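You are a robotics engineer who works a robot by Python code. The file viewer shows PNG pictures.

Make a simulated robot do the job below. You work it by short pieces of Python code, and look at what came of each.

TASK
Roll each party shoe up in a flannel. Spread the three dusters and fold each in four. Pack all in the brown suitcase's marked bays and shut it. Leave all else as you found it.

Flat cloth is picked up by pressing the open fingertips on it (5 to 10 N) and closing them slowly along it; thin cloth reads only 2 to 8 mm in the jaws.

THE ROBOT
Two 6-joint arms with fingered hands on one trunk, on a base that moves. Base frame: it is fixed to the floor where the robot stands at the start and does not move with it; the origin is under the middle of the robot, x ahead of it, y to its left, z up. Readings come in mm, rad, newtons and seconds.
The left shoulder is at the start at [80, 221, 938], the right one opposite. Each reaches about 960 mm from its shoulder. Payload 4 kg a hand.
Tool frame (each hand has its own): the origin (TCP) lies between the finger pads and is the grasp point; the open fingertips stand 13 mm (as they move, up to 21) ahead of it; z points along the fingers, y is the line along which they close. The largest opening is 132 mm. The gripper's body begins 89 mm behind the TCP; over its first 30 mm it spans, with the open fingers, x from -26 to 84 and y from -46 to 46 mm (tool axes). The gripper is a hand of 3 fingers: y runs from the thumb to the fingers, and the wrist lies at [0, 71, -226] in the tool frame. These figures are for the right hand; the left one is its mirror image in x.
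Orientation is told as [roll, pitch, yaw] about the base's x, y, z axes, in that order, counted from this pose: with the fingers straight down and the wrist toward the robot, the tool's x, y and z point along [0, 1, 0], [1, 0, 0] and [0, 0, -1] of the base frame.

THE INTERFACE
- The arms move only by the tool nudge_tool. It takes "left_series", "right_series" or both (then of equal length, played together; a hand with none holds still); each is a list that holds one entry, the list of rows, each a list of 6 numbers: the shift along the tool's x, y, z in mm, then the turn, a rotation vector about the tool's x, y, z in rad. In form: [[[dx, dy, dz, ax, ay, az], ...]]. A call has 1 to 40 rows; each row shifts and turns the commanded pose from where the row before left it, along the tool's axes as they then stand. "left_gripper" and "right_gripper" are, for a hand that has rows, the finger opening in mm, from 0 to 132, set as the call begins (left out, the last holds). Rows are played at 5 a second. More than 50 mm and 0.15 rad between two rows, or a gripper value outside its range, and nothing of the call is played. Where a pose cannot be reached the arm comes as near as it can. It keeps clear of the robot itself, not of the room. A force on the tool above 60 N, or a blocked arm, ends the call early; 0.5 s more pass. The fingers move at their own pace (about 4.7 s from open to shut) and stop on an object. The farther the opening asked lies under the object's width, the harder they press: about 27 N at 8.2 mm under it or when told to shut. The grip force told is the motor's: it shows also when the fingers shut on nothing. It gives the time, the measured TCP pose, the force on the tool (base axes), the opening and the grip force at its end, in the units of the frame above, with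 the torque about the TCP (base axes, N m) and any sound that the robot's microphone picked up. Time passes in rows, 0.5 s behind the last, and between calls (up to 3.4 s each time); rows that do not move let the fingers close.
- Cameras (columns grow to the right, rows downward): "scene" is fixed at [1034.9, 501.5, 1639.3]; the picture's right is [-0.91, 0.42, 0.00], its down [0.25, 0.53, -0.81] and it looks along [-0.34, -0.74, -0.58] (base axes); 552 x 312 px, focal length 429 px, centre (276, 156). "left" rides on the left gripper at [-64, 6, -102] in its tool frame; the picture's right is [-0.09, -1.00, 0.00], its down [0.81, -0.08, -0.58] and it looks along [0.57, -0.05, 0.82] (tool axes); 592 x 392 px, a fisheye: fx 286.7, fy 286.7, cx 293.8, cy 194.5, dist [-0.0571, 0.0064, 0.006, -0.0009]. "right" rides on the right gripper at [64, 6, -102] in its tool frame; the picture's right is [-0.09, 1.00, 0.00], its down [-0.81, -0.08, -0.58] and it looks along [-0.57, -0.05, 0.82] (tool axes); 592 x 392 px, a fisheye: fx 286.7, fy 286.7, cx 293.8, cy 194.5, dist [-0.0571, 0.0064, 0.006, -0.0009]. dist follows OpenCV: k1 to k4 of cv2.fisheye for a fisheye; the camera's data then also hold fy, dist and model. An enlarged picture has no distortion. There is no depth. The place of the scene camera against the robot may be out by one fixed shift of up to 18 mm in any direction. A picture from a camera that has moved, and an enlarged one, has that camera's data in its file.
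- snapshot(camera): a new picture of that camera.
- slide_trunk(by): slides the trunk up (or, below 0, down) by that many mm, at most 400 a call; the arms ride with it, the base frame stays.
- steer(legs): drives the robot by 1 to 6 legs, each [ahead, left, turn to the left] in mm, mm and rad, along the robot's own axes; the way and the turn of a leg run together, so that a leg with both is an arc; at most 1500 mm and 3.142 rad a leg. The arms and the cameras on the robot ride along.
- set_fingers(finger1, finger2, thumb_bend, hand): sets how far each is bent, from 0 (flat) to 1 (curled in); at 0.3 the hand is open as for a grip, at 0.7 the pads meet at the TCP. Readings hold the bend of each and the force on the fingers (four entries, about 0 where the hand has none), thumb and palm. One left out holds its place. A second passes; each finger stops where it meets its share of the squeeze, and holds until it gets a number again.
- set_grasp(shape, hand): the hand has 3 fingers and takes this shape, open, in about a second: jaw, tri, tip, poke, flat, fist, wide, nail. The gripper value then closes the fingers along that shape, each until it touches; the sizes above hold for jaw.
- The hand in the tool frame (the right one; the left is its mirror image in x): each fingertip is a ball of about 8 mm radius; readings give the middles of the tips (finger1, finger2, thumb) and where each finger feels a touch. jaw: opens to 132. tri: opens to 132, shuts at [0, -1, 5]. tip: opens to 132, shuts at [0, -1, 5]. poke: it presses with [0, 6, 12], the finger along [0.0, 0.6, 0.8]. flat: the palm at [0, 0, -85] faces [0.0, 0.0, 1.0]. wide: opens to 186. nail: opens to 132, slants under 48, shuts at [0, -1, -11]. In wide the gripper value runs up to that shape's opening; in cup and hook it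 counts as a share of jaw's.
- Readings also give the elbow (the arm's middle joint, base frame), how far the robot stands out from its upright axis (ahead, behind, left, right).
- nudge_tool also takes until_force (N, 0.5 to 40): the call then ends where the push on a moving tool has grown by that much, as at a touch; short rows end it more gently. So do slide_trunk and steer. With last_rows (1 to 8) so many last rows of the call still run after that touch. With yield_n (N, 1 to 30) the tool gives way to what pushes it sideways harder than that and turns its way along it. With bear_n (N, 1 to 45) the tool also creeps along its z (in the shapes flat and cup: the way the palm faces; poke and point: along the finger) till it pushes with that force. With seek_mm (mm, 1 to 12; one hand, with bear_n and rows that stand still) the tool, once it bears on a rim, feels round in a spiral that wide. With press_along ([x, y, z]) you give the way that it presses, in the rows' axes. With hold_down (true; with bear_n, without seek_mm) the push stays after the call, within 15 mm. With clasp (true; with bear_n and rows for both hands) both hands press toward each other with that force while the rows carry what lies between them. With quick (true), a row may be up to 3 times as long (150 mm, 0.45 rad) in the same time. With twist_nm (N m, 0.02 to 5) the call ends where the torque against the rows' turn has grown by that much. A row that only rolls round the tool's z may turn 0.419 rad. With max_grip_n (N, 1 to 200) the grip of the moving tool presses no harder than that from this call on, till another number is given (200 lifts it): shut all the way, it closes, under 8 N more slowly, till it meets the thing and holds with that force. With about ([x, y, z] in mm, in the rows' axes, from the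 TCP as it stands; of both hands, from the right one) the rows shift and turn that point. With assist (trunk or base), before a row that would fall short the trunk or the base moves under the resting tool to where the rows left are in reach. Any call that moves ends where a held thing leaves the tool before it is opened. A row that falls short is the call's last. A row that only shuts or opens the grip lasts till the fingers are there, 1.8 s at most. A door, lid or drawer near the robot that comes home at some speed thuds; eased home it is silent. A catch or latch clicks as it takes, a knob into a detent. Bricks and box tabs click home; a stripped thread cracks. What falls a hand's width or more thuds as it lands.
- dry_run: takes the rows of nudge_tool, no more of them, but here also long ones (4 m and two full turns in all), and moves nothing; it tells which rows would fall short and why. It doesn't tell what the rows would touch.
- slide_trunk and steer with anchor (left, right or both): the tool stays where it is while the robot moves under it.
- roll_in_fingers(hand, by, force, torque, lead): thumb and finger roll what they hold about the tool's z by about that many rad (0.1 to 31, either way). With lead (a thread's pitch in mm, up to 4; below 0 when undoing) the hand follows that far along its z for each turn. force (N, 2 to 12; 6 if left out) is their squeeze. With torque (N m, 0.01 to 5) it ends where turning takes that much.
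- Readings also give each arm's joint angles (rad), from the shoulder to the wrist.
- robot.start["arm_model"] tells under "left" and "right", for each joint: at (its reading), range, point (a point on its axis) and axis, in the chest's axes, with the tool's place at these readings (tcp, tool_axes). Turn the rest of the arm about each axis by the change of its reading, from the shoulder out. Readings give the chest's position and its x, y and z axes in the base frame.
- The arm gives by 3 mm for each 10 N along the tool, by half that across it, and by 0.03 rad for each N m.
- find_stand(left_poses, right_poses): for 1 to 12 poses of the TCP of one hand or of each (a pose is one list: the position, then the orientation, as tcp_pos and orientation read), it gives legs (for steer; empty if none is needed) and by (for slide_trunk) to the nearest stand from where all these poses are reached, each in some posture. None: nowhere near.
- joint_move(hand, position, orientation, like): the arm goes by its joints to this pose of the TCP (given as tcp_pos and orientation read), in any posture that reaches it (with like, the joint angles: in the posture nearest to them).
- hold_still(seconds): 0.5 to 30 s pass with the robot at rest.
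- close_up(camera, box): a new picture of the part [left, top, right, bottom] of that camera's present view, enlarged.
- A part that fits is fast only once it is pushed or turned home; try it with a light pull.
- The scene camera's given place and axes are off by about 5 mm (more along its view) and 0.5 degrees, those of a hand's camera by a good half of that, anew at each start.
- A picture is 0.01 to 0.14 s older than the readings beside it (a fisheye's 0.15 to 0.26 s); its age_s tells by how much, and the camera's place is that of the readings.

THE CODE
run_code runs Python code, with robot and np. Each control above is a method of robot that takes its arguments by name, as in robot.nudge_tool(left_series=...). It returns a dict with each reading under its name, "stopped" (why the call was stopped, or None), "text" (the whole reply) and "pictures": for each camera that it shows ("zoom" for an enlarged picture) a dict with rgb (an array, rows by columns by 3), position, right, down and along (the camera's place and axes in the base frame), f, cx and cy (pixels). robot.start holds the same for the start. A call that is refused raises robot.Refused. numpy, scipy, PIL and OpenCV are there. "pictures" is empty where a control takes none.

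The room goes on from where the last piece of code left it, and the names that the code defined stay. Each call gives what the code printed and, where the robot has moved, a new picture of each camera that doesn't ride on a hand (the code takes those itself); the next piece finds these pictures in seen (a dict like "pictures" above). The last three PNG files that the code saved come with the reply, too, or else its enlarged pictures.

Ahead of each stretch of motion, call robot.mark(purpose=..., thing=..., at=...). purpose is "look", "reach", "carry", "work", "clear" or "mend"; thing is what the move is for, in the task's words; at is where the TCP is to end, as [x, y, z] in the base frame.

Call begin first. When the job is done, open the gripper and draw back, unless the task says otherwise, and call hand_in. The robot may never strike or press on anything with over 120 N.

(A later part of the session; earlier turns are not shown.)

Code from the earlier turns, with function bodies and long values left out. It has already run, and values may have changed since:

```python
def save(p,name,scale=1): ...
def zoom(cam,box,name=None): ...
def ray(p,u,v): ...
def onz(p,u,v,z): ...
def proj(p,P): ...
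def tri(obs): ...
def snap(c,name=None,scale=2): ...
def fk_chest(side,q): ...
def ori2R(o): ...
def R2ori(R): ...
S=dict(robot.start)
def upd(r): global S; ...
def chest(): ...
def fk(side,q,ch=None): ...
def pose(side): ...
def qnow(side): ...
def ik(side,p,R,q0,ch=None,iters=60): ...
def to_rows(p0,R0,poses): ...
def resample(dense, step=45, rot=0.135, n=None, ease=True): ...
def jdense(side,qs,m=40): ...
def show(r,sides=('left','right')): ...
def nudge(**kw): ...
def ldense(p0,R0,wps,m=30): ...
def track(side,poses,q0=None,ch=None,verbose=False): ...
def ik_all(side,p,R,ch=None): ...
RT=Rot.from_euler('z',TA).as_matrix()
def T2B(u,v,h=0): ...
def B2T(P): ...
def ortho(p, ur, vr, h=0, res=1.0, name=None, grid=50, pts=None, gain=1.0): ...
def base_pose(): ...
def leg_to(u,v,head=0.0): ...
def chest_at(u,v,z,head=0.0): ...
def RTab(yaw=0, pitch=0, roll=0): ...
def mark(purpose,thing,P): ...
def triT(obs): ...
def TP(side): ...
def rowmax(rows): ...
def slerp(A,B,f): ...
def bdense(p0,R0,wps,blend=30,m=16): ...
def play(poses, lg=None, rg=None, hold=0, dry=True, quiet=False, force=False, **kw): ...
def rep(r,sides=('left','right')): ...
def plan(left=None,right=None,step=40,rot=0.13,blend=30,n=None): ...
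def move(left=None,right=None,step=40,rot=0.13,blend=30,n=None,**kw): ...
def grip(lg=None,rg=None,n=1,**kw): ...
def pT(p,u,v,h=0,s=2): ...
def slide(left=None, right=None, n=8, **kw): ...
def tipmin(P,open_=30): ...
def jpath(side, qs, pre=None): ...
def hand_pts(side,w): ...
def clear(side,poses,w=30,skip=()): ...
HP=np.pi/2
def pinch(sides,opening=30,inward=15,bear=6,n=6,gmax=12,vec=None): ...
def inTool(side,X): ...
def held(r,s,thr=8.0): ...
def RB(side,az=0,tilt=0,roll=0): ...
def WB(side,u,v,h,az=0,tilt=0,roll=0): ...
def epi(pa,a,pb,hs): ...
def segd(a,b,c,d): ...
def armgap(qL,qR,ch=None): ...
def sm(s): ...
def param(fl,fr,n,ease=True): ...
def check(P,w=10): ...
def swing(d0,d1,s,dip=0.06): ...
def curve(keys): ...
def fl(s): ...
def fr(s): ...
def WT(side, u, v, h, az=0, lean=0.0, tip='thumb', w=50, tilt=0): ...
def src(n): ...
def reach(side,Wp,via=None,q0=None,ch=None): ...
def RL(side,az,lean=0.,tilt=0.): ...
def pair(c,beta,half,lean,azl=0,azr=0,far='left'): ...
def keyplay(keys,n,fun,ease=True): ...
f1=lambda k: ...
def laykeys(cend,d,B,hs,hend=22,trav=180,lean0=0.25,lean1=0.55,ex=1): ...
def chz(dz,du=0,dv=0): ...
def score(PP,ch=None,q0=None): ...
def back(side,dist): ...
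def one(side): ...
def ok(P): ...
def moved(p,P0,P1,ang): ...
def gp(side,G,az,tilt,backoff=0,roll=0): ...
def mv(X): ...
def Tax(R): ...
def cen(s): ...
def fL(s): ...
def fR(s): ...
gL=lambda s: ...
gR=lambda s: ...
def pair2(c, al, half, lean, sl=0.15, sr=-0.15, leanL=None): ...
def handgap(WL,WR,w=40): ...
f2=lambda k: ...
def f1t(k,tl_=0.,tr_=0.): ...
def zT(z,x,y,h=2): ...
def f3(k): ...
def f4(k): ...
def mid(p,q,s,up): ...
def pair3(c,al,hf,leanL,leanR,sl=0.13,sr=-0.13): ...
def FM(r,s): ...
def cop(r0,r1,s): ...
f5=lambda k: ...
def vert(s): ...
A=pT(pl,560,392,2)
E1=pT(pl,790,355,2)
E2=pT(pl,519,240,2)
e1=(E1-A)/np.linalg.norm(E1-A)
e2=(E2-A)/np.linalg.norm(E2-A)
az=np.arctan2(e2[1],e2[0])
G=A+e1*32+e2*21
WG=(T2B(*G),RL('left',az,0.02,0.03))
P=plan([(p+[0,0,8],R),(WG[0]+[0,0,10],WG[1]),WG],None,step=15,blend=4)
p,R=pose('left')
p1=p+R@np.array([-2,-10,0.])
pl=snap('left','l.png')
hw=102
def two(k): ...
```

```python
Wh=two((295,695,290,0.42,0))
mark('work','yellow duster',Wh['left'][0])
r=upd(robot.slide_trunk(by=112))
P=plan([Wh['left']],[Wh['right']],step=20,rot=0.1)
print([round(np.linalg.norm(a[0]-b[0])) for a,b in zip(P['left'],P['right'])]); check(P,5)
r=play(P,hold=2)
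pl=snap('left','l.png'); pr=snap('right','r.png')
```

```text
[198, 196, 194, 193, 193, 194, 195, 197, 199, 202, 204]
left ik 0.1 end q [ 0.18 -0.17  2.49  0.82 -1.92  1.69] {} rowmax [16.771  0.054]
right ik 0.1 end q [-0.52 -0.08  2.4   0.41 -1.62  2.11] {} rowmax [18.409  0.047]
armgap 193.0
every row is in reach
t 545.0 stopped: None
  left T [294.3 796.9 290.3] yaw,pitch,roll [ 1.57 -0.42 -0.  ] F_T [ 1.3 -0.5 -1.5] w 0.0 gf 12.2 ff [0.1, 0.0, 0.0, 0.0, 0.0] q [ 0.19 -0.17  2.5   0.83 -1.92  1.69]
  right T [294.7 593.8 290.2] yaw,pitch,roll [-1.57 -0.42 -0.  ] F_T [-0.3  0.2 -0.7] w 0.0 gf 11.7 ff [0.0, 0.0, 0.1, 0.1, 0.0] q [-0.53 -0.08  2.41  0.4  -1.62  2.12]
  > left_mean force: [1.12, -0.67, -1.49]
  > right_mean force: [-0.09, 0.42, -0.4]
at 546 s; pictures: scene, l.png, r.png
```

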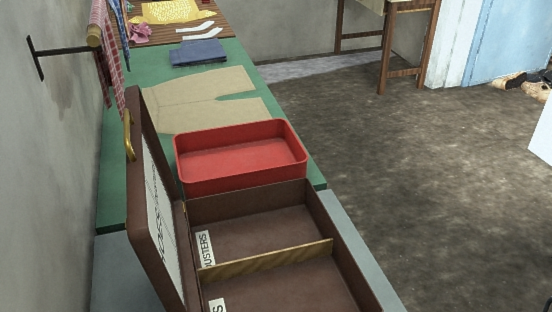

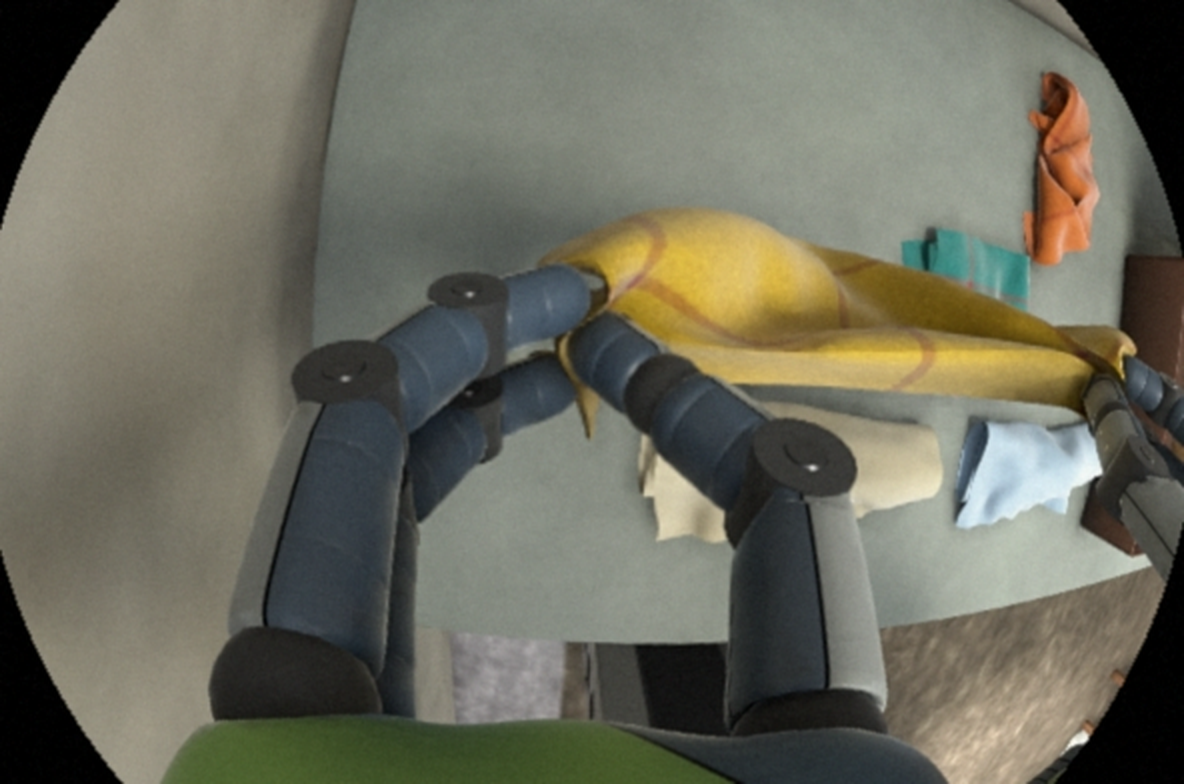

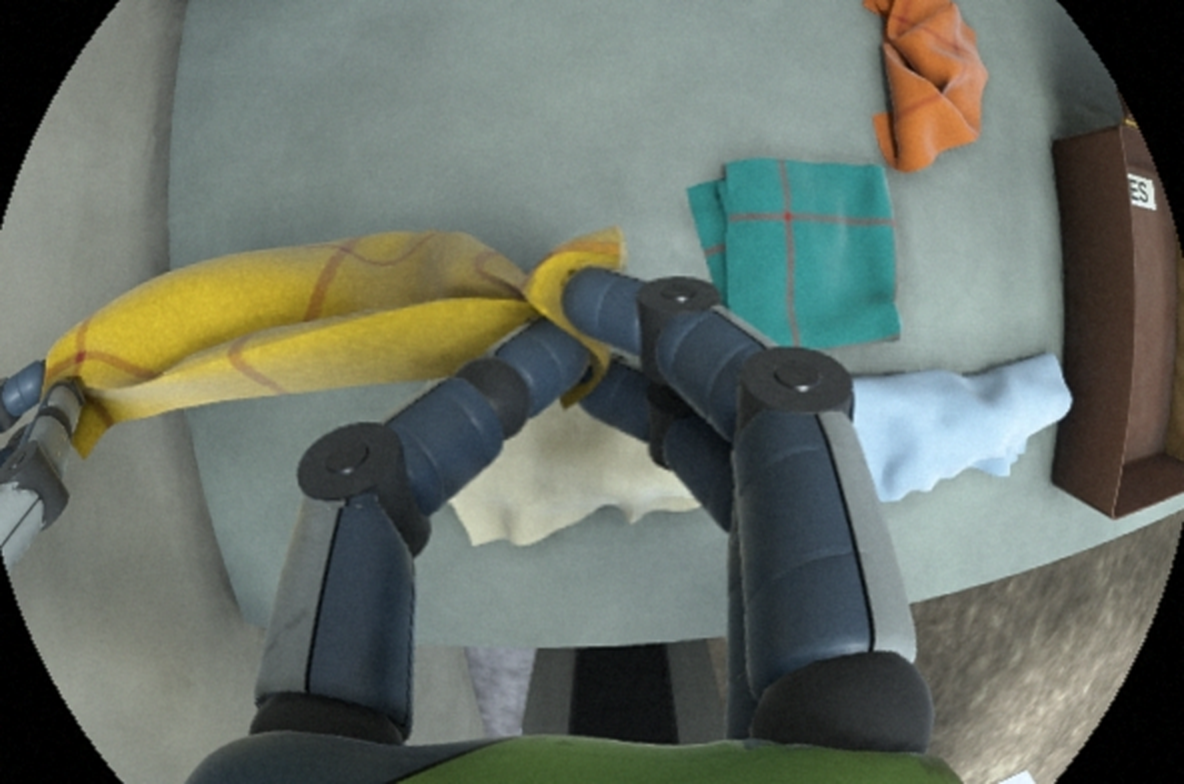

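```python
keys=[(295,695,290,0.42,0),(315,695,272,0.40,1.5),(362,695,232,0.32,2),(440,695,162,0.15,2)]
P=keyplay(keys,10,two); check(P,5)
mark('work','yellow duster',P['left'][-1][0])
r=play(P)
pl=snap('left','l.png'); pr=snap('right','r.png')
```

```text
left ik 0.0 end q [ 0.11  0.22  1.69  0.73 -1.78  1.61] {} rowmax [23.982  0.036]
right ik 0.0 end q [-0.3   0.26  1.62  0.62 -1.52  1.91] {} rowmax [23.982  0.036]
armgap 206.0
every row is in reach
t 550.2 stopped: None
  left T [440.2 799.8 162.2] yaw,pitch,roll [ 1.57 -0.15  0.  ] F_T [ 0.8 -0.3 -1.2] w 0.0 gf 12.3 ff [0.1, 0.0, 0.0, 0.0, 0.0] q [ 0.11  0.21  1.71  0.73 -1.78  1.61]
  right T [441.  591.3 162.1] yaw,pitch,roll [-1.57 -0.15  0.  ] F_T [-0.6  1.   0.1] w 0.0 gf 12.0 ff [0.1, 0.1, 0.1, 0.1, 0.0] q [-0.3   0.26  1.64  0.62 -1.52  1.91]
at 550 s; pictures: scene, l.png, r.png
```

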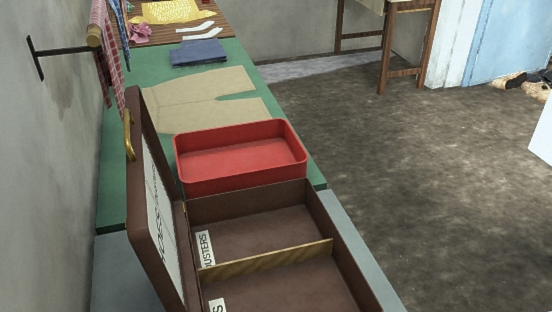

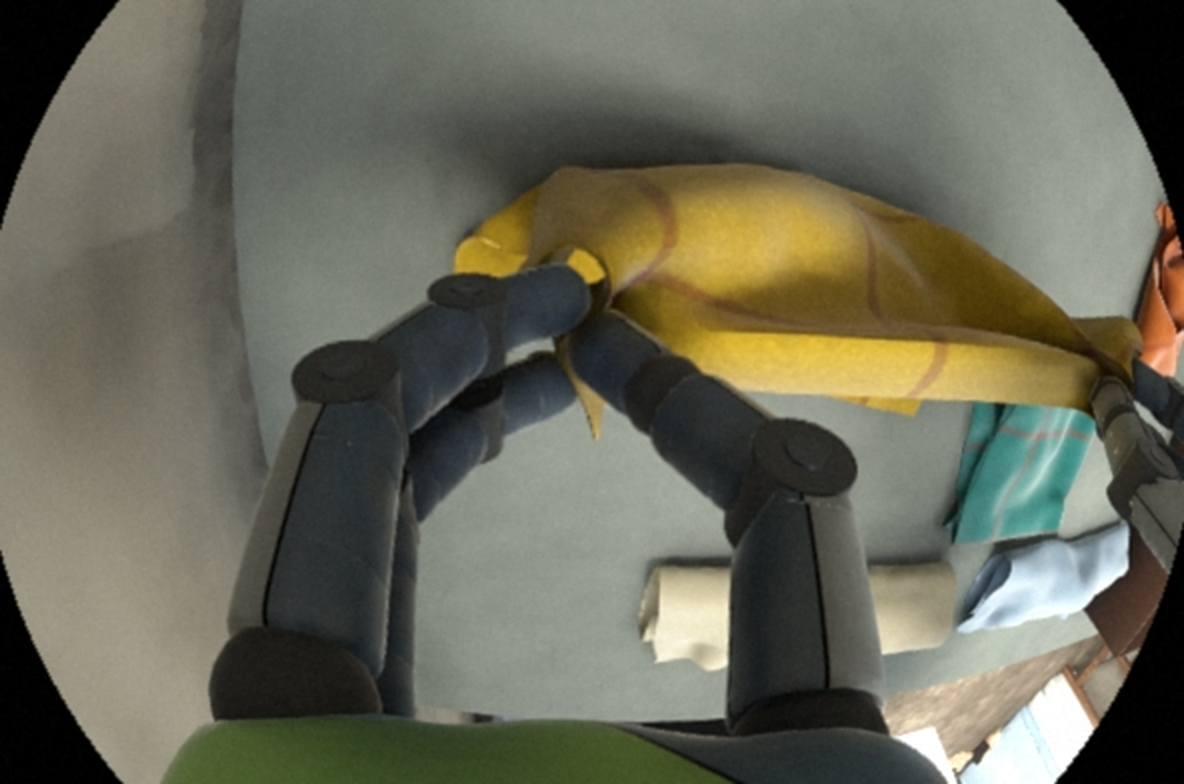

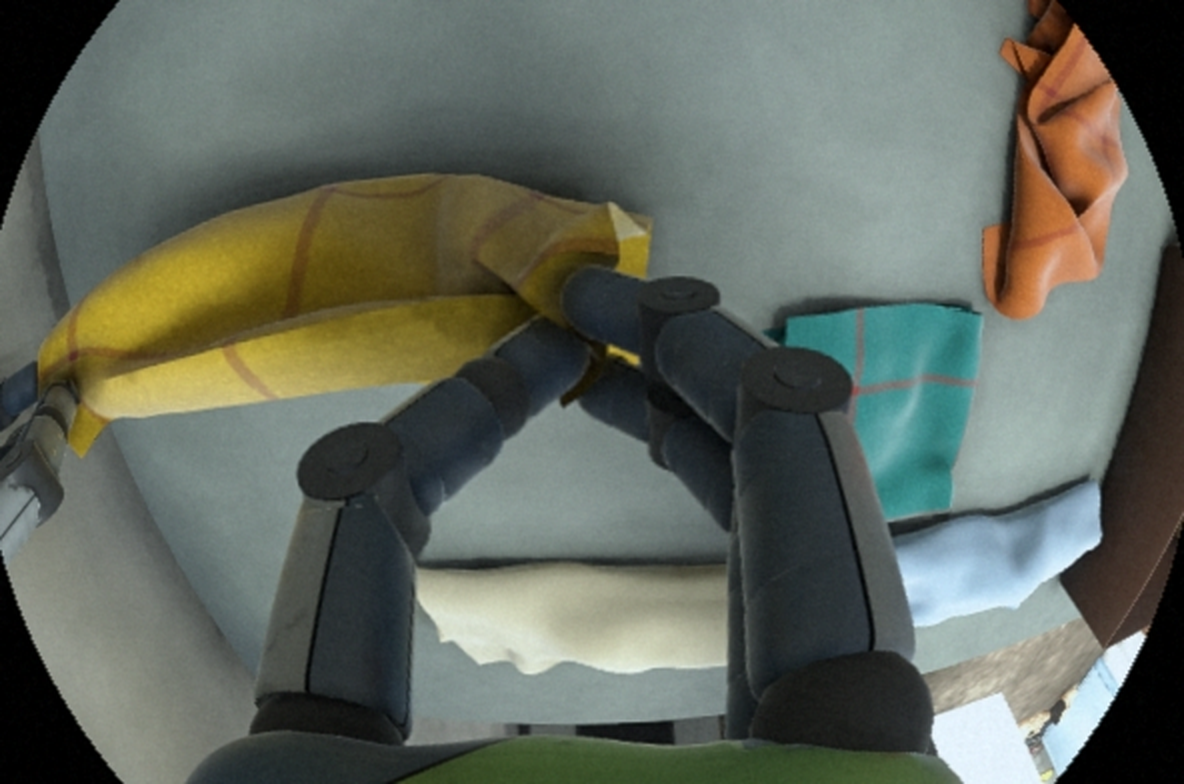

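```python
print(pT(pl,915,415,2),pT(pl,830,398,2),pT(pl,455,270,2),pT(pr,650,218,2))
keys=[(440,695,162,0.15,2),(510,695,108,0.15,2),(560,695,68,0.2,2),(592,695,44,0.28,2)]
P=keyplay(keys,9,two); check(P,5)
mark('work','yellow duster',P['left'][-1][0])
r=play(P)
pl=snap('left','l.png'); pr=snap('right','r.png')
```

```text
[354.4 582.8   2. ] [361.3 650.3   2. ] [415.  861.3   2. ] [441.7 564.4   2. ]
left ik 0.1 end q [ 0.08  0.64  0.66  0.78 -1.21  1.13] {} rowmax [26.662  0.038]
right ik 0.1 end q [-0.24  0.75  0.46  0.8  -0.93  1.31] {} rowmax [26.662  0.038]
armgap 208.0
every row is in reach
t 553.3 stopped: None
  left T [592.9 799.2  43.9] yaw,pitch,roll [ 1.57 -0.28  0.  ] F_T [ 1.1  0.1 -1.5] w 0.0 gf 12.1 ff [0.1, 0.0, 0.0, 0.0, 0.1] q [ 0.08  0.63  0.69  0.77 -1.23  1.15]
  right T [591.2 591.4  43.7] yaw,pitch,roll [-1.57 -0.28  0.  ] F_T [0.  0.6 0.2] w 0.0 gf 11.9 ff [0.1, 0.0, 0.0, 0.0, 0.1] q [-0.24  0.71  0.54  0.78 -0.96  1.34]
at 553 s; pictures: scene, l.png, r.png
```

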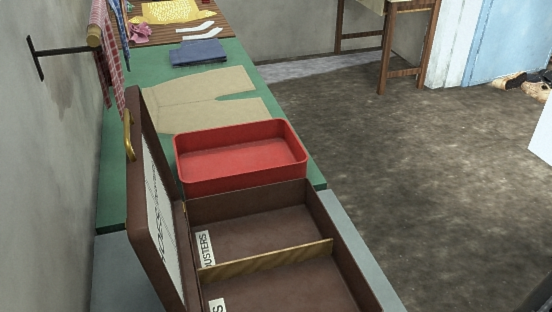

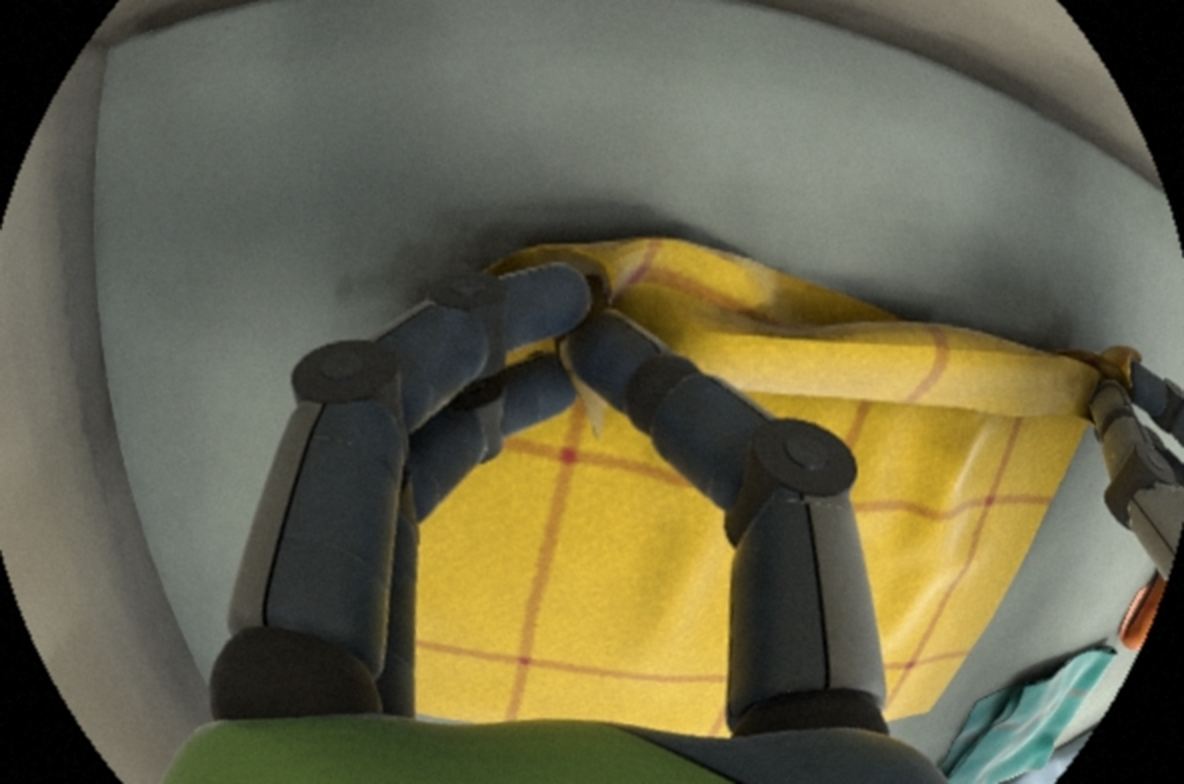

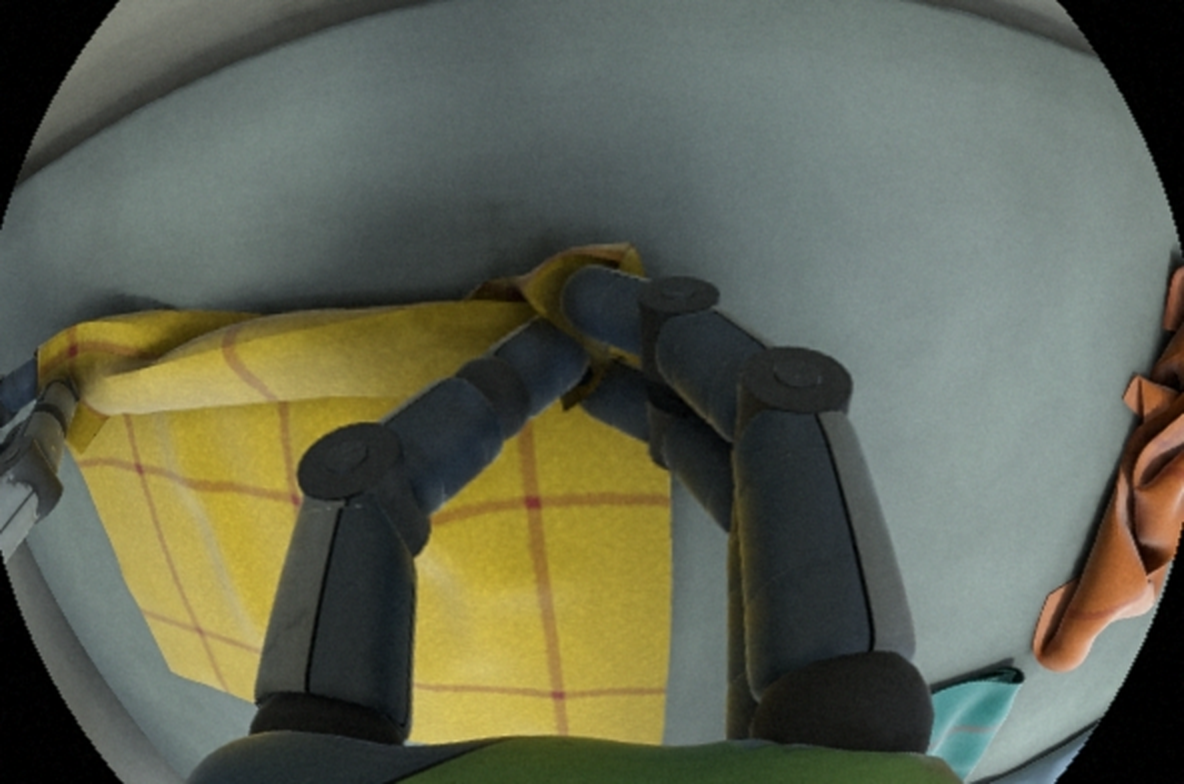

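```python
a=ortho(pl,(320,660),(520,880),h=2,res=0.5,name='o1.png'); b=ortho(pr,(320,660),(520,880),h=2,res=0.5,name='o2.png')
print(pT(pl,928,713,2),pT(pr,172,671,2),pT(pr,666,691,2),pT(pr,670,500,2),pT(pr,82,463,2))
for nm,a,b in [('dotRN',(910,665),(558,695)),('dotLN',(524,661),(202,632)),('dotLM',(568,456),(139,468)),('dotRM',(990,500),(533,503))]:
    print(nm,triT([(pl,a[0]/2,a[1]/2),(pr,b[0]/2,b[1]/2)]),pT(pl,*a,2),pT(pr,*b,2))
```

```text
[391.7 584.3   2. ] [409.9 859.6   2. ] [434.6 573.5   2. ] [530.1 571.4   2. ] [550.5 845.1   2. ]
dotRN (array([433.7, 619.1,  -2.1]), array([2., 2.])) [441.7 625.6   2. ] [435.5 618.6   2. ]
dotLN (array([447.4, 811.9,  -5.7]), array([1.4, 1.4])) [457.8 811.6   2. ] [453.7 802.7   2. ]
dotLM (array([546.6, 800.5,  -3.9]), array([1., 1.])) [550.6 800.6   2. ] [548.3 793.2   2. ]
dotRM (array([531.1, 616.2,  -4.1]), array([2.1, 2.1])) [537.  624.4   2. ] [532.3 615.2   2. ]
at 553 s; pictures: o1.png, o2.png
```

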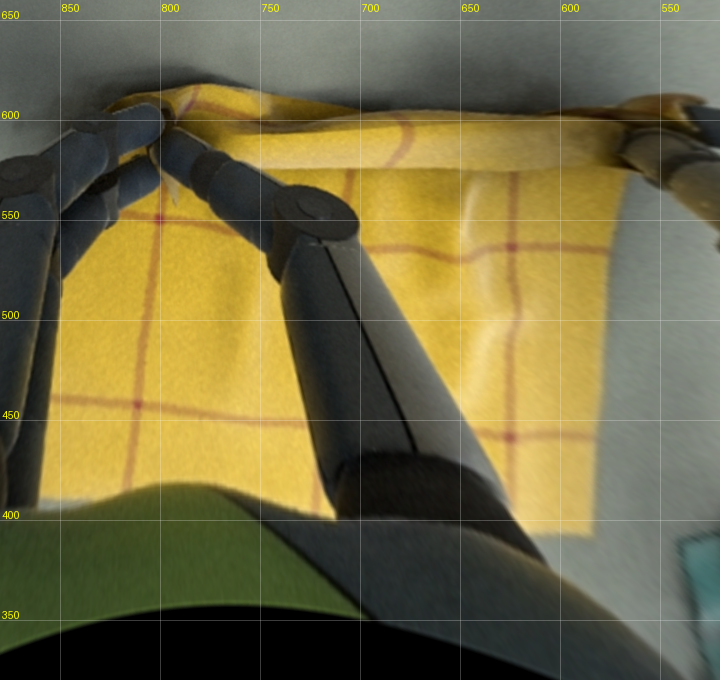

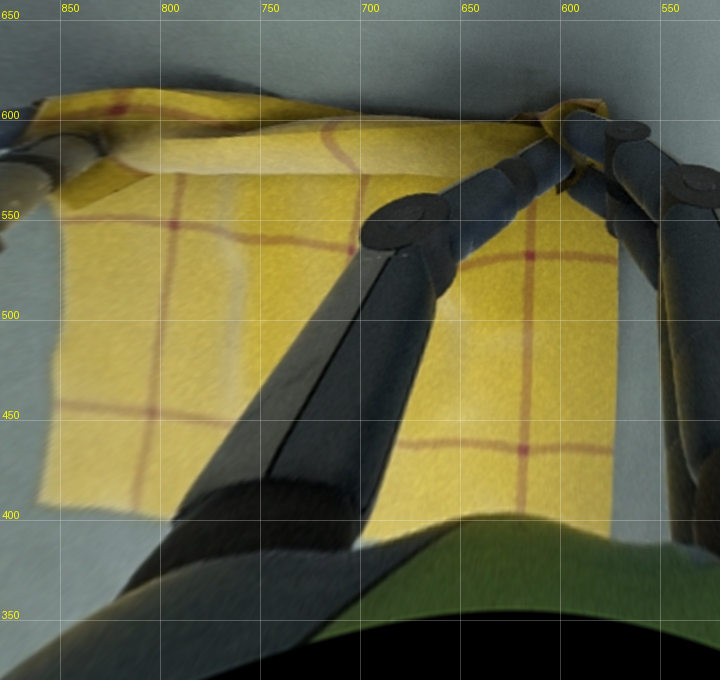

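```python
k1=[(592,695,44,0.28,2),(592,695,160,0.32,2),(590,695,288,0.42,2)]
k2=[(590,695,288,0.42,2),(566,695,268,0.38,2),(514,695,226,0.3,2),(430,695,150,0.15,2),(350,695,72,0.05,2),(292,695,22,0.0,2)]
P1=keyplay(k1,11,two); P2=keyplay(k2,18,two)
P={s:P1[s]+[P1[s][-1]]*2+P2[s] for s in P1}; check(P,5)
mark('work','yellow duster',P['left'][-1][0])
r=play(P)
pl=snap('left','l.png'); pr=snap('right','r.png')
```

```text
left ik 0.1 end q [ 0.14 -0.11  1.67  0.69 -1.65  1.45] {} rowmax [27.697  0.038]
right ik 0.1 end q [-0.4  -0.05  1.61  0.66 -1.31  1.87] {} rowmax [27.697  0.038]
armgap 208.0
every row is in reach
t 560.8 stopped: None
  left T [291.3 798.4  21.3] yaw,pitch,roll [ 1.57 -0.    0.  ] F_T [ 1.8  0.3 -0.7] w 0.0 gf 12.3 ff [0.0, 0.0, 0.0, 0.0, 0.1] q [ 0.14 -0.12  1.68  0.69 -1.65  1.45]
  right T [291.6 591.   22.2] yaw,pitch,roll [-1.57 -0.   -0.  ] F_T [-0.1  0.2  0.8] w 0.0 gf 11.8 ff [0.0, 0.0, 0.0, 0.0, 0.1] q [-0.4  -0.05  1.61  0.66 -1.31  1.87]
at 561 s; pictures: scene, l.png, r.png
```

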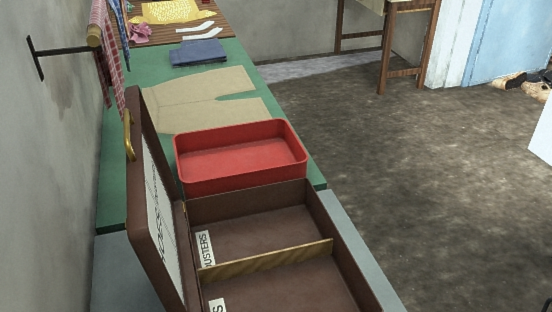

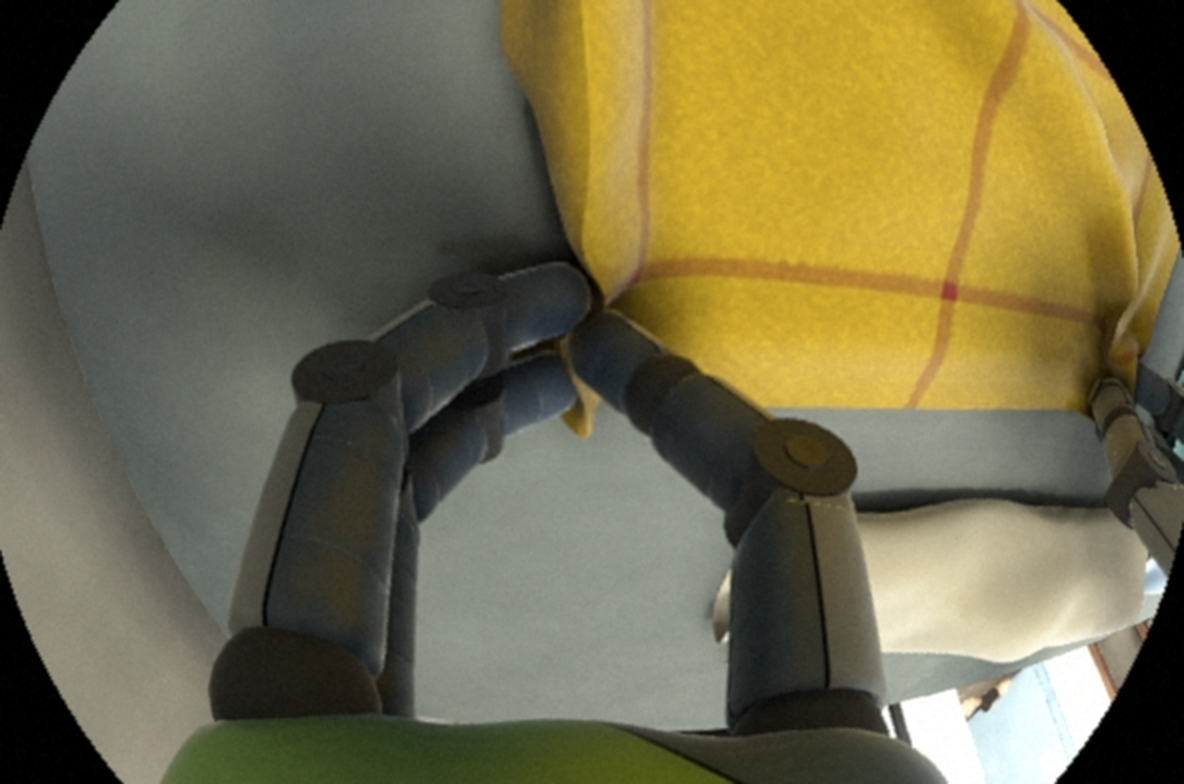

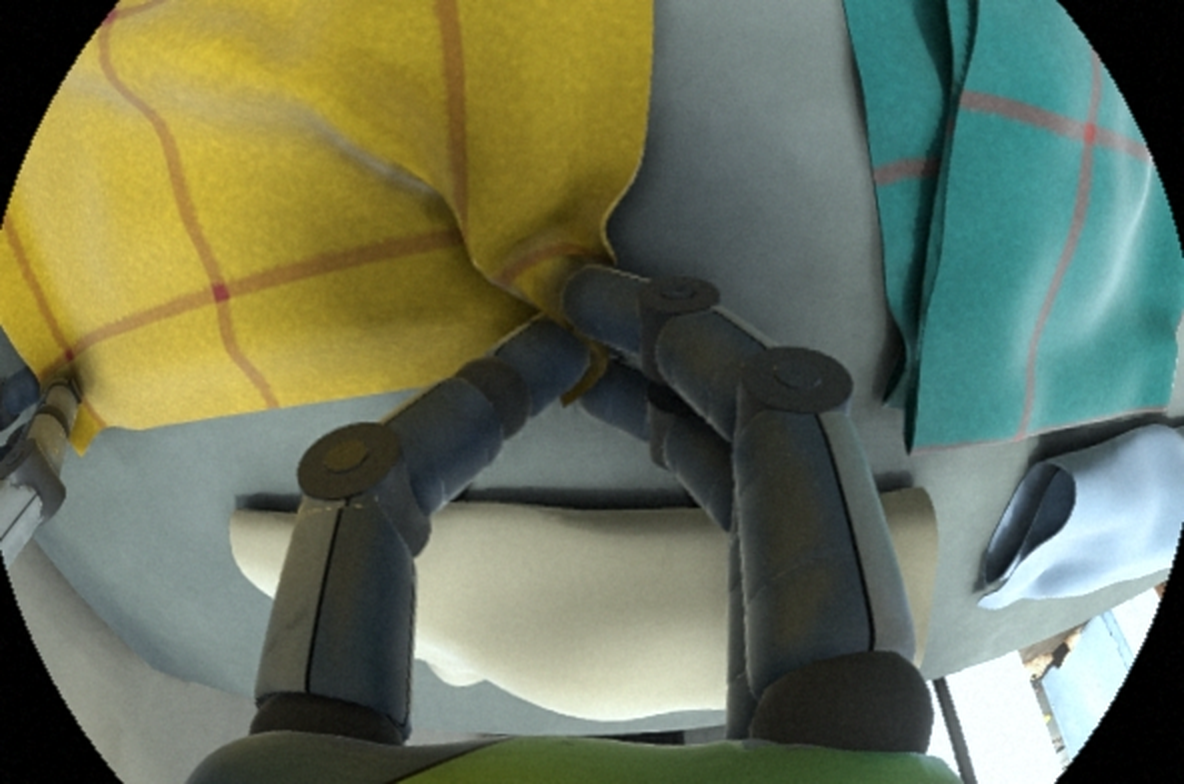

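```python
def unpinch(sides,opening=34,out=17,bear=3.5,n=6,vec=None):
    a={}
    for s in sides:
        d=(vec or {}).get(s,(0,out,0))
        a[s+'_series']=[[[d[0]/n,d[1]/n,0.,0.,0.,0.]]*n+[[0.]*6]]; a[s+'_gripper']=opening
    r=nudge(**a,bear_n=bear); rep(r,sides); return r
mark('clear','yellow duster',pose('left')[0])
r=slide(left=(0,0,-6),right=(0,0,-7),n=1)
r=unpinch(['left','right'])
pl=snap('left','l.png'); pr=snap('right','r.png')
```

```text
t 561.5 stopped: None
  left T [290.6 797.9  16.5] yaw,pitch,roll [ 1.57 -0.    0.  ] F_T [1.6 1.2 0.5] w 0.0 gf 11.5 ff [0.0, 0.1, 0.0, 0.1, 0.1] q [ 0.14 -0.12  1.66  0.69 -1.64  1.44]
  right T [291.9 591.3  17.6] yaw,pitch,roll [-1.57 -0.    0.  ] F_T [-1.3 -1.1  6.7] w 0.0 gf 12.3 ff [0.1, 0.1, 0.0, 0.0, 0.0] q [-0.4  -0.04  1.59  0.66 -1.3   1.86]
t 563.5 stopped: None
  left T [291.5 814.1  15.2] yaw,pitch,roll [ 1.57 -0.   -0.01] F_T [ 1.1 -1.   6.8] w 34.2 gf 0.2 ff [0.0, 0.0, 0.0, 0.0, 0.1] q [ 0.19 -0.1   1.64  0.7  -1.67  1.4 ]
  right T [291.8 575.1  15.4] yaw,pitch,roll [-1.57 -0.    0.  ] F_T [-0.2  1.2  4. ] w 33.7 gf 0.1 ff [0.0, 0.1, 0.1, 0.0, 0.1] q [-0.35 -0.06  1.6   0.67 -1.32  1.82]
at 564 s; pictures: scene, l.png, r.png
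```

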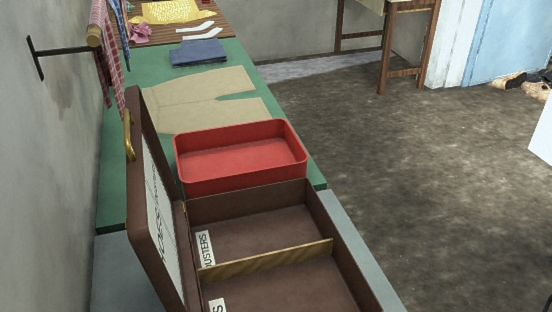

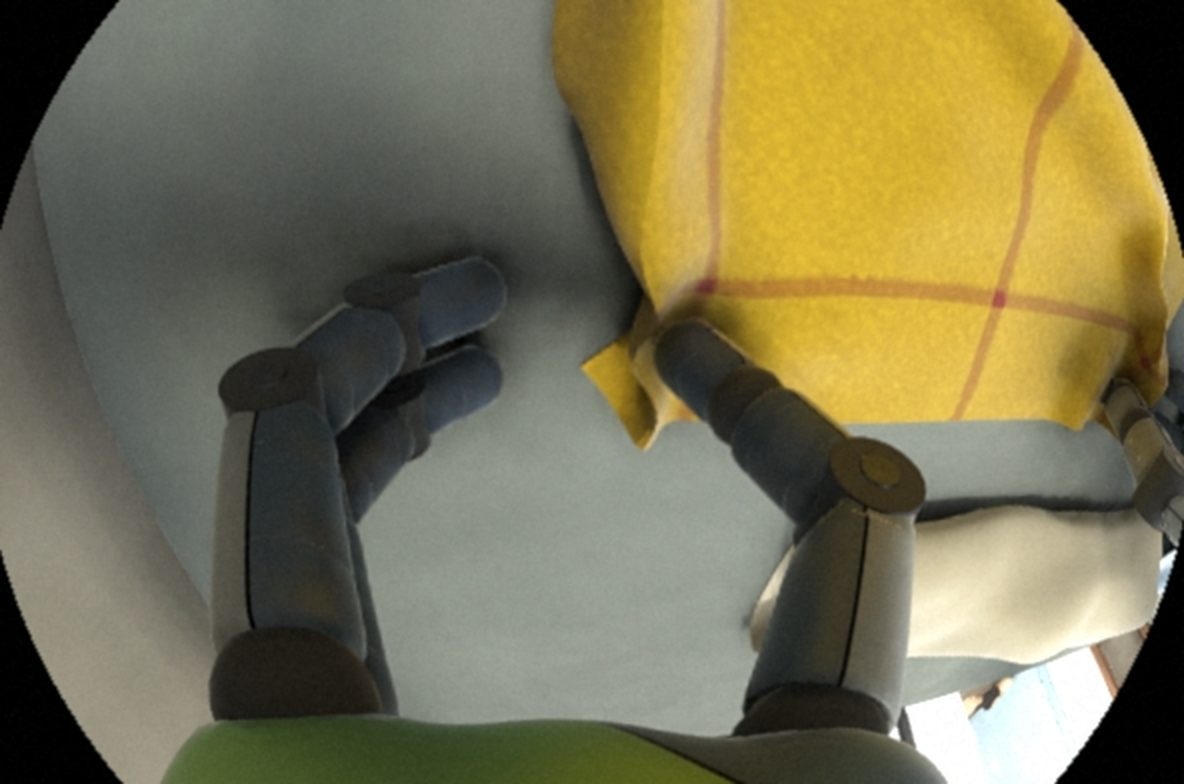

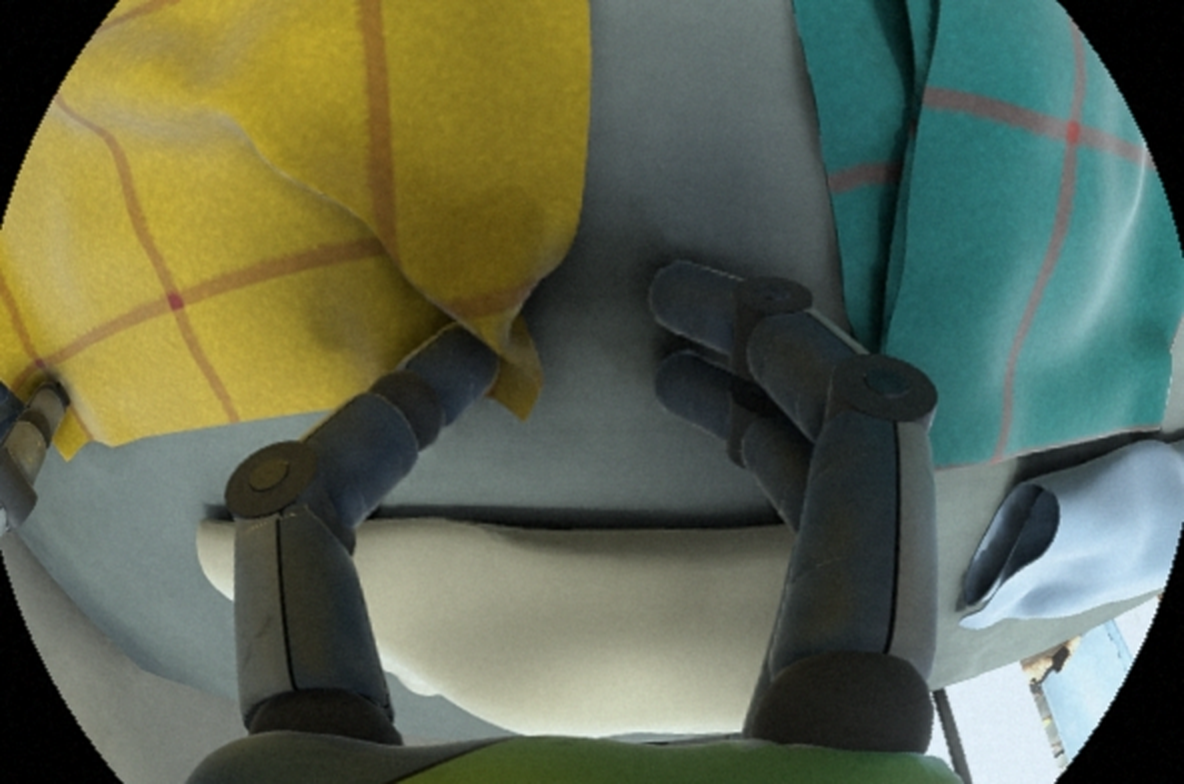

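```python
def tipT(s,which='thumb'):
    p,R=pose(s); t=np.array(S[s+'_fingertips']); x=t[2] if which=='thumb' else t[:2].mean(0)
    return B2T(p+R@x)
tl,tr=tipT('left'),tipT('right'); print(tl,tr)
PL=[];PR=[]
for i,(ln,d) in enumerate([(0.1,0),(0.2,2),(0.3,8),(0.3,16),(0.3,24),(0.3,32),(0.3,40),(0.3,47)]):
    PL.append(WT('left',tl[0]-0.1*d,tl[1]+d,tl[2]-8+0.7,0,ln,'thumb',34)); PR.append(WT('right',tr[0]-0.2*d,tr[1]-d,tr[2]-8+0.5,0,ln,'thumb',34))
P={'left':PL,'right':PR}; check(P,34); print(handgap(PL[2],PR[2],34))
mark('work','yellow duster',PL[-1][0])
r=play(P,bear_n=2)
pl=snap('left','l.png'); pr=snap('right','r.png')
```

```text
[291.234 788.45   11.278] [290.946 600.867  11.275]
left ik 0.1 end q [ 0.11 -0.13  1.72  0.4  -1.64  1.47] {} rowmax [8.04  0.107]
right ik 0.1 end q [-0.43 -0.06  1.65  0.36 -1.43  1.98] {} rowmax [8.158 0.103]
armgap 238.0
every row is in reach
84.1
t 565.7 stopped: None
  left T [285.8 856.9  27.1] yaw,pitch,roll [1.58 0.   0.3 ] F_T [ 1.   0.5 -0.7] w 33.5 gf 0.1 ff [0.0, 0.0, 0.0, 0.1, 0.1] q [ 0.11 -0.14  1.74  0.39 -1.64  1.49]
  right T [281.8 531.7  27.3] yaw,pitch,roll [-1.57  0.   -0.3 ] F_T [-0.8 -0.8  0.1] w 33.7 gf 0.0 ff [0.0, 0.0, 0.0, 0.0, 0.0] q [-0.44 -0.06  1.67  0.36 -1.44  2.  ]
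at 566 s; pictures: scene, l.png, r.png
```

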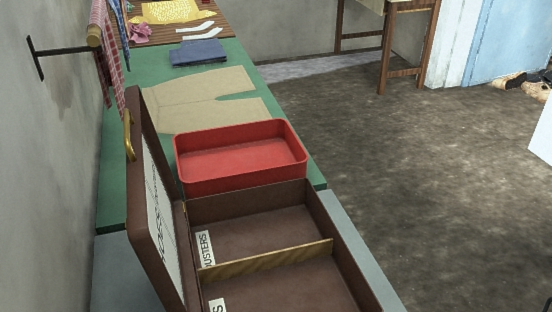

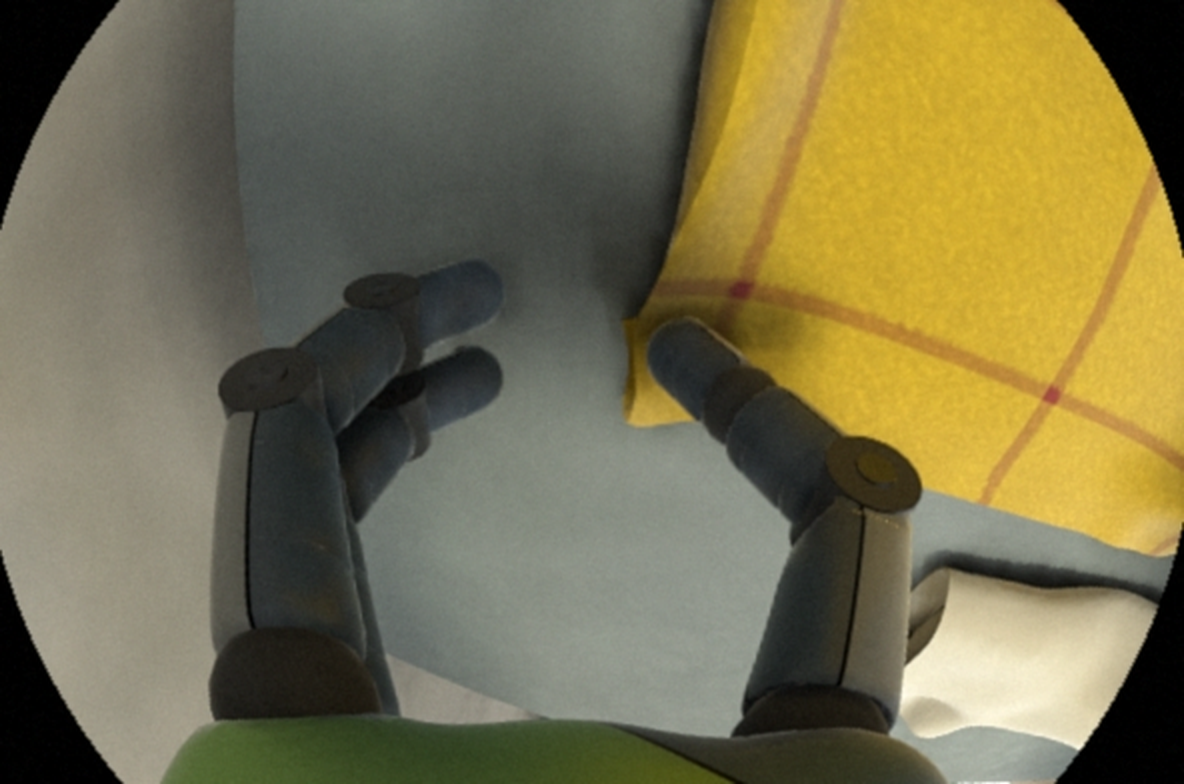

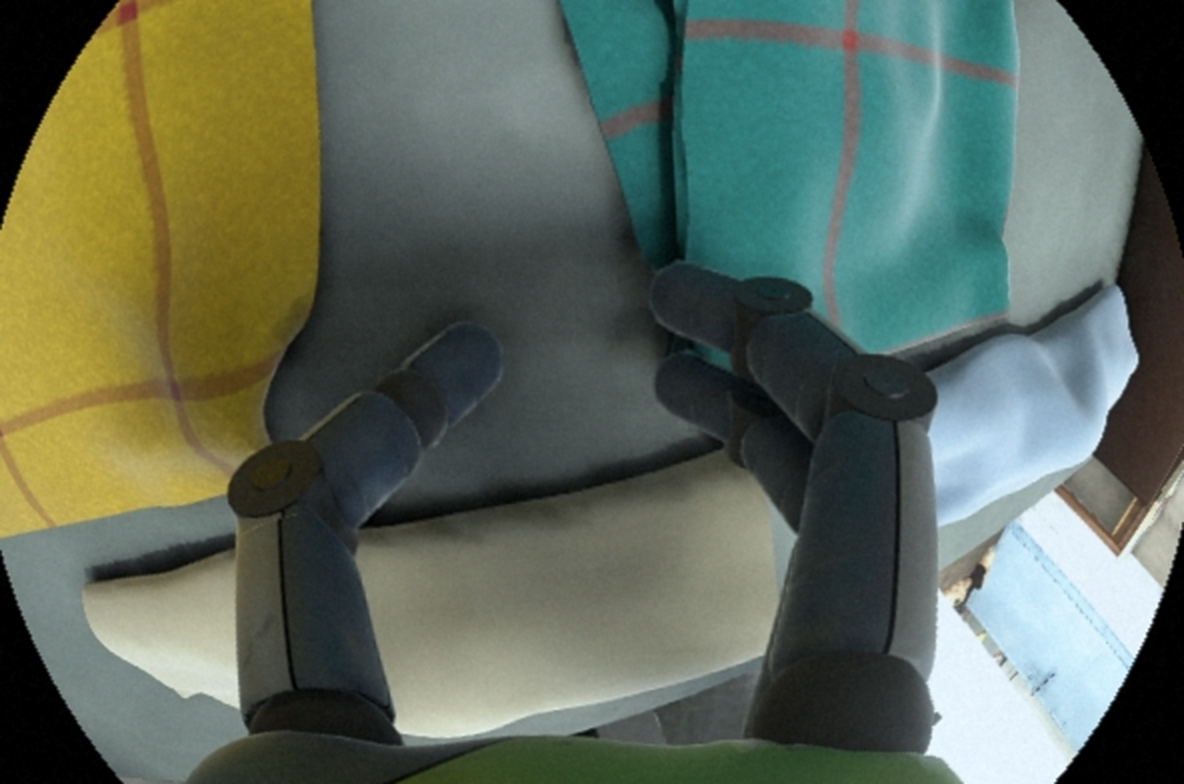

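```python
def inw(k):  # u,v,h,lean(wrist toward robot),half, splay
    return {'left':(T2B(k[0],k[1]+k[4],k[2]),RL('left',-HP,-k[3],k[5])),'right':(T2B(k[0],k[1]-k[4],k[2]),RL('right',HP,k[3],k[5]))}
W=inw((415,712,140,0.15,108,0.12))
for s in W: print((RT.T@W[s][1]).round(2)[:,2])
print(handgap(W['left'],W['right'],34))
P=plan([(pose('left')[0]+[0,0,40],pose('left')[1]),W['left']],[(pose('right')[0]+[0,0,40],pose('right')[1]),W['right']],step=30,rot=0.14,blend=20); check(P,34)
print(min(handgap(a,b,34) for a,b in zip(P['left'],P['right'])))
mark('reach','yellow duster',W['left'][0])
r=play(P)
pl=snap('left','l.png'); pr=snap('right','r.png')
```

```text
[ 0.15 -0.12 -0.98]
[ 0.15  0.12 -0.98]
74.8
left ik 164.5 end q [ 0.05  0.33  1.56  0.1  -2.01 -0.05] {} rowmax [26.114  0.134]
right ik 89.9 end q [-0.37  0.43  1.36  0.36 -2.01  0.48] {} rowmax [26.503  0.134]
armgap 206.0
left hand would fall short: row 6, 7, 8, 9, 10, 11, 12, 13, 14 (row 6: joint 5 at its end (1 is at the shoulder); short by 10.0 mm and 0.105 rad; no clear posture reaches the last pose from here; it does with the base 424.0 mm ahead and -424.0 to the left; it does with the tool turned by [-0.087, -0.506, 0.052] rad about the base axes; with assist the robot looks for a place from which the rows are in reach)
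74.8
own IK: left short by 164
own IK: right short by 90
left hand would fall short: row 6, 7, 8, 9, 10, 11, 12, 13, 14 (row 6: joint 5 at its end (1 is at the shoulder); short by 10.0 mm and 0.105 rad; no clear posture reaches the last pose from here; it does with the base 424.0 mm ahead and -424.0 to the left; it does with the tool turned by [-0.087, -0.506, 0.052] rad about the base axes; with assist the robot looks for a place from which the rows are in reach)
right hand would fall short: row 10, 11, 12, 13, 14 (row 10: joint 5 at its end (1 is at the shoulder); short by 14.0 mm and 0.14 rad; the last pose is in reach with the trunk moved by 100.0 mm; with assist the robot looks for a place from which the rows are in reach)
left fingertips at the last pose, as now bent (base frame): [[1064.0, 732.0, 920.0], [1068.0, 756.0, 917.0], [1016.0, 752.0, 912.0]]
right fingertips at the last pose, as now bent (base frame): [[1035.0, 544.0, 919.0], [1033.0, 520.0, 918.0], [983.0, 540.0, 912.0]]
Traceback (most recent call last):
  File "code218", line 9, in <module>
    r=play(P)
  File "code23", line 31, in play
    if not force: raise RuntimeError('not in reach')
                  ^^^^^^^^^^^^^^^^^^^^^^^^^^^^^^^^^^
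RuntimeError: not in reach
at 566 s; pictures: scene
```

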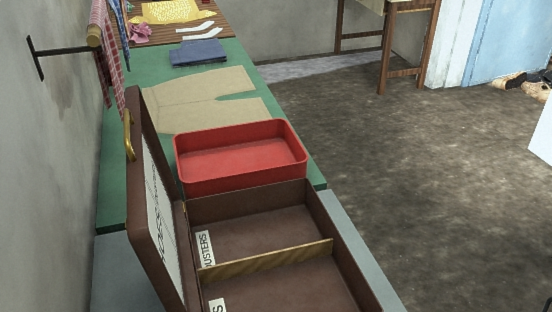

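```python
WL=(T2B(505,735,135),RL('left',0,0,0.25)); WR=(T2B(305,690,110),RL('right',0,0,0.2))
P=plan([(pose('left')[0]+[0,0,40],pose('left')[1]),WL],[(pose('right')[0]+[0,0,40],pose('right')[1]),WR],step=32,rot=0.14,blend=20); check(P,34)
print(min(handgap(a,b,34) for a,b in zip(P['left'],P['right'])))
mark('reach','yellow duster',WL[0])
r=play(P)
pl=snap('left','l.png'); pr=snap('right','r.png')
ortho(pl,(230,620),(530,920),h=2,res=0.5,name='o1.png');
```

```text
left ik 0.0 end q [-0.03  0.31  1.46  0.69 -1.52  1.57] {} rowmax [29.445  0.045]
right ik 0.1 end q [-0.67  0.02  1.77  0.45 -1.23  2.14] {} rowmax [20.019  0.044]
armgap 185.0
every row is in reach
72.0
t 568.4 stopped: None
  left T [504.9 734.6 134.5] yaw,pitch,roll [ 1.57 -0.25  0.  ] F_T [ 1.2 -0.  -2.1] w 33.7 gf 0.0 ff [0.0, 0.1, 0.1, 0.1, 0.0] q [-0.04  0.3   1.48  0.69 -1.52  1.57]
  right T [305.1 690.5 109.6] yaw,pitch,roll [-1.57 -0.2  -0.  ] F_T [-0.1  0.1 -0.4] w 33.8 gf 0.1 ff [0.0, 0.0, 0.1, 0.0, 0.1] q [-0.67  0.01  1.78  0.44 -1.22  2.14]
at 568 s; pictures: scene, l.png, r.png, o1.png
```

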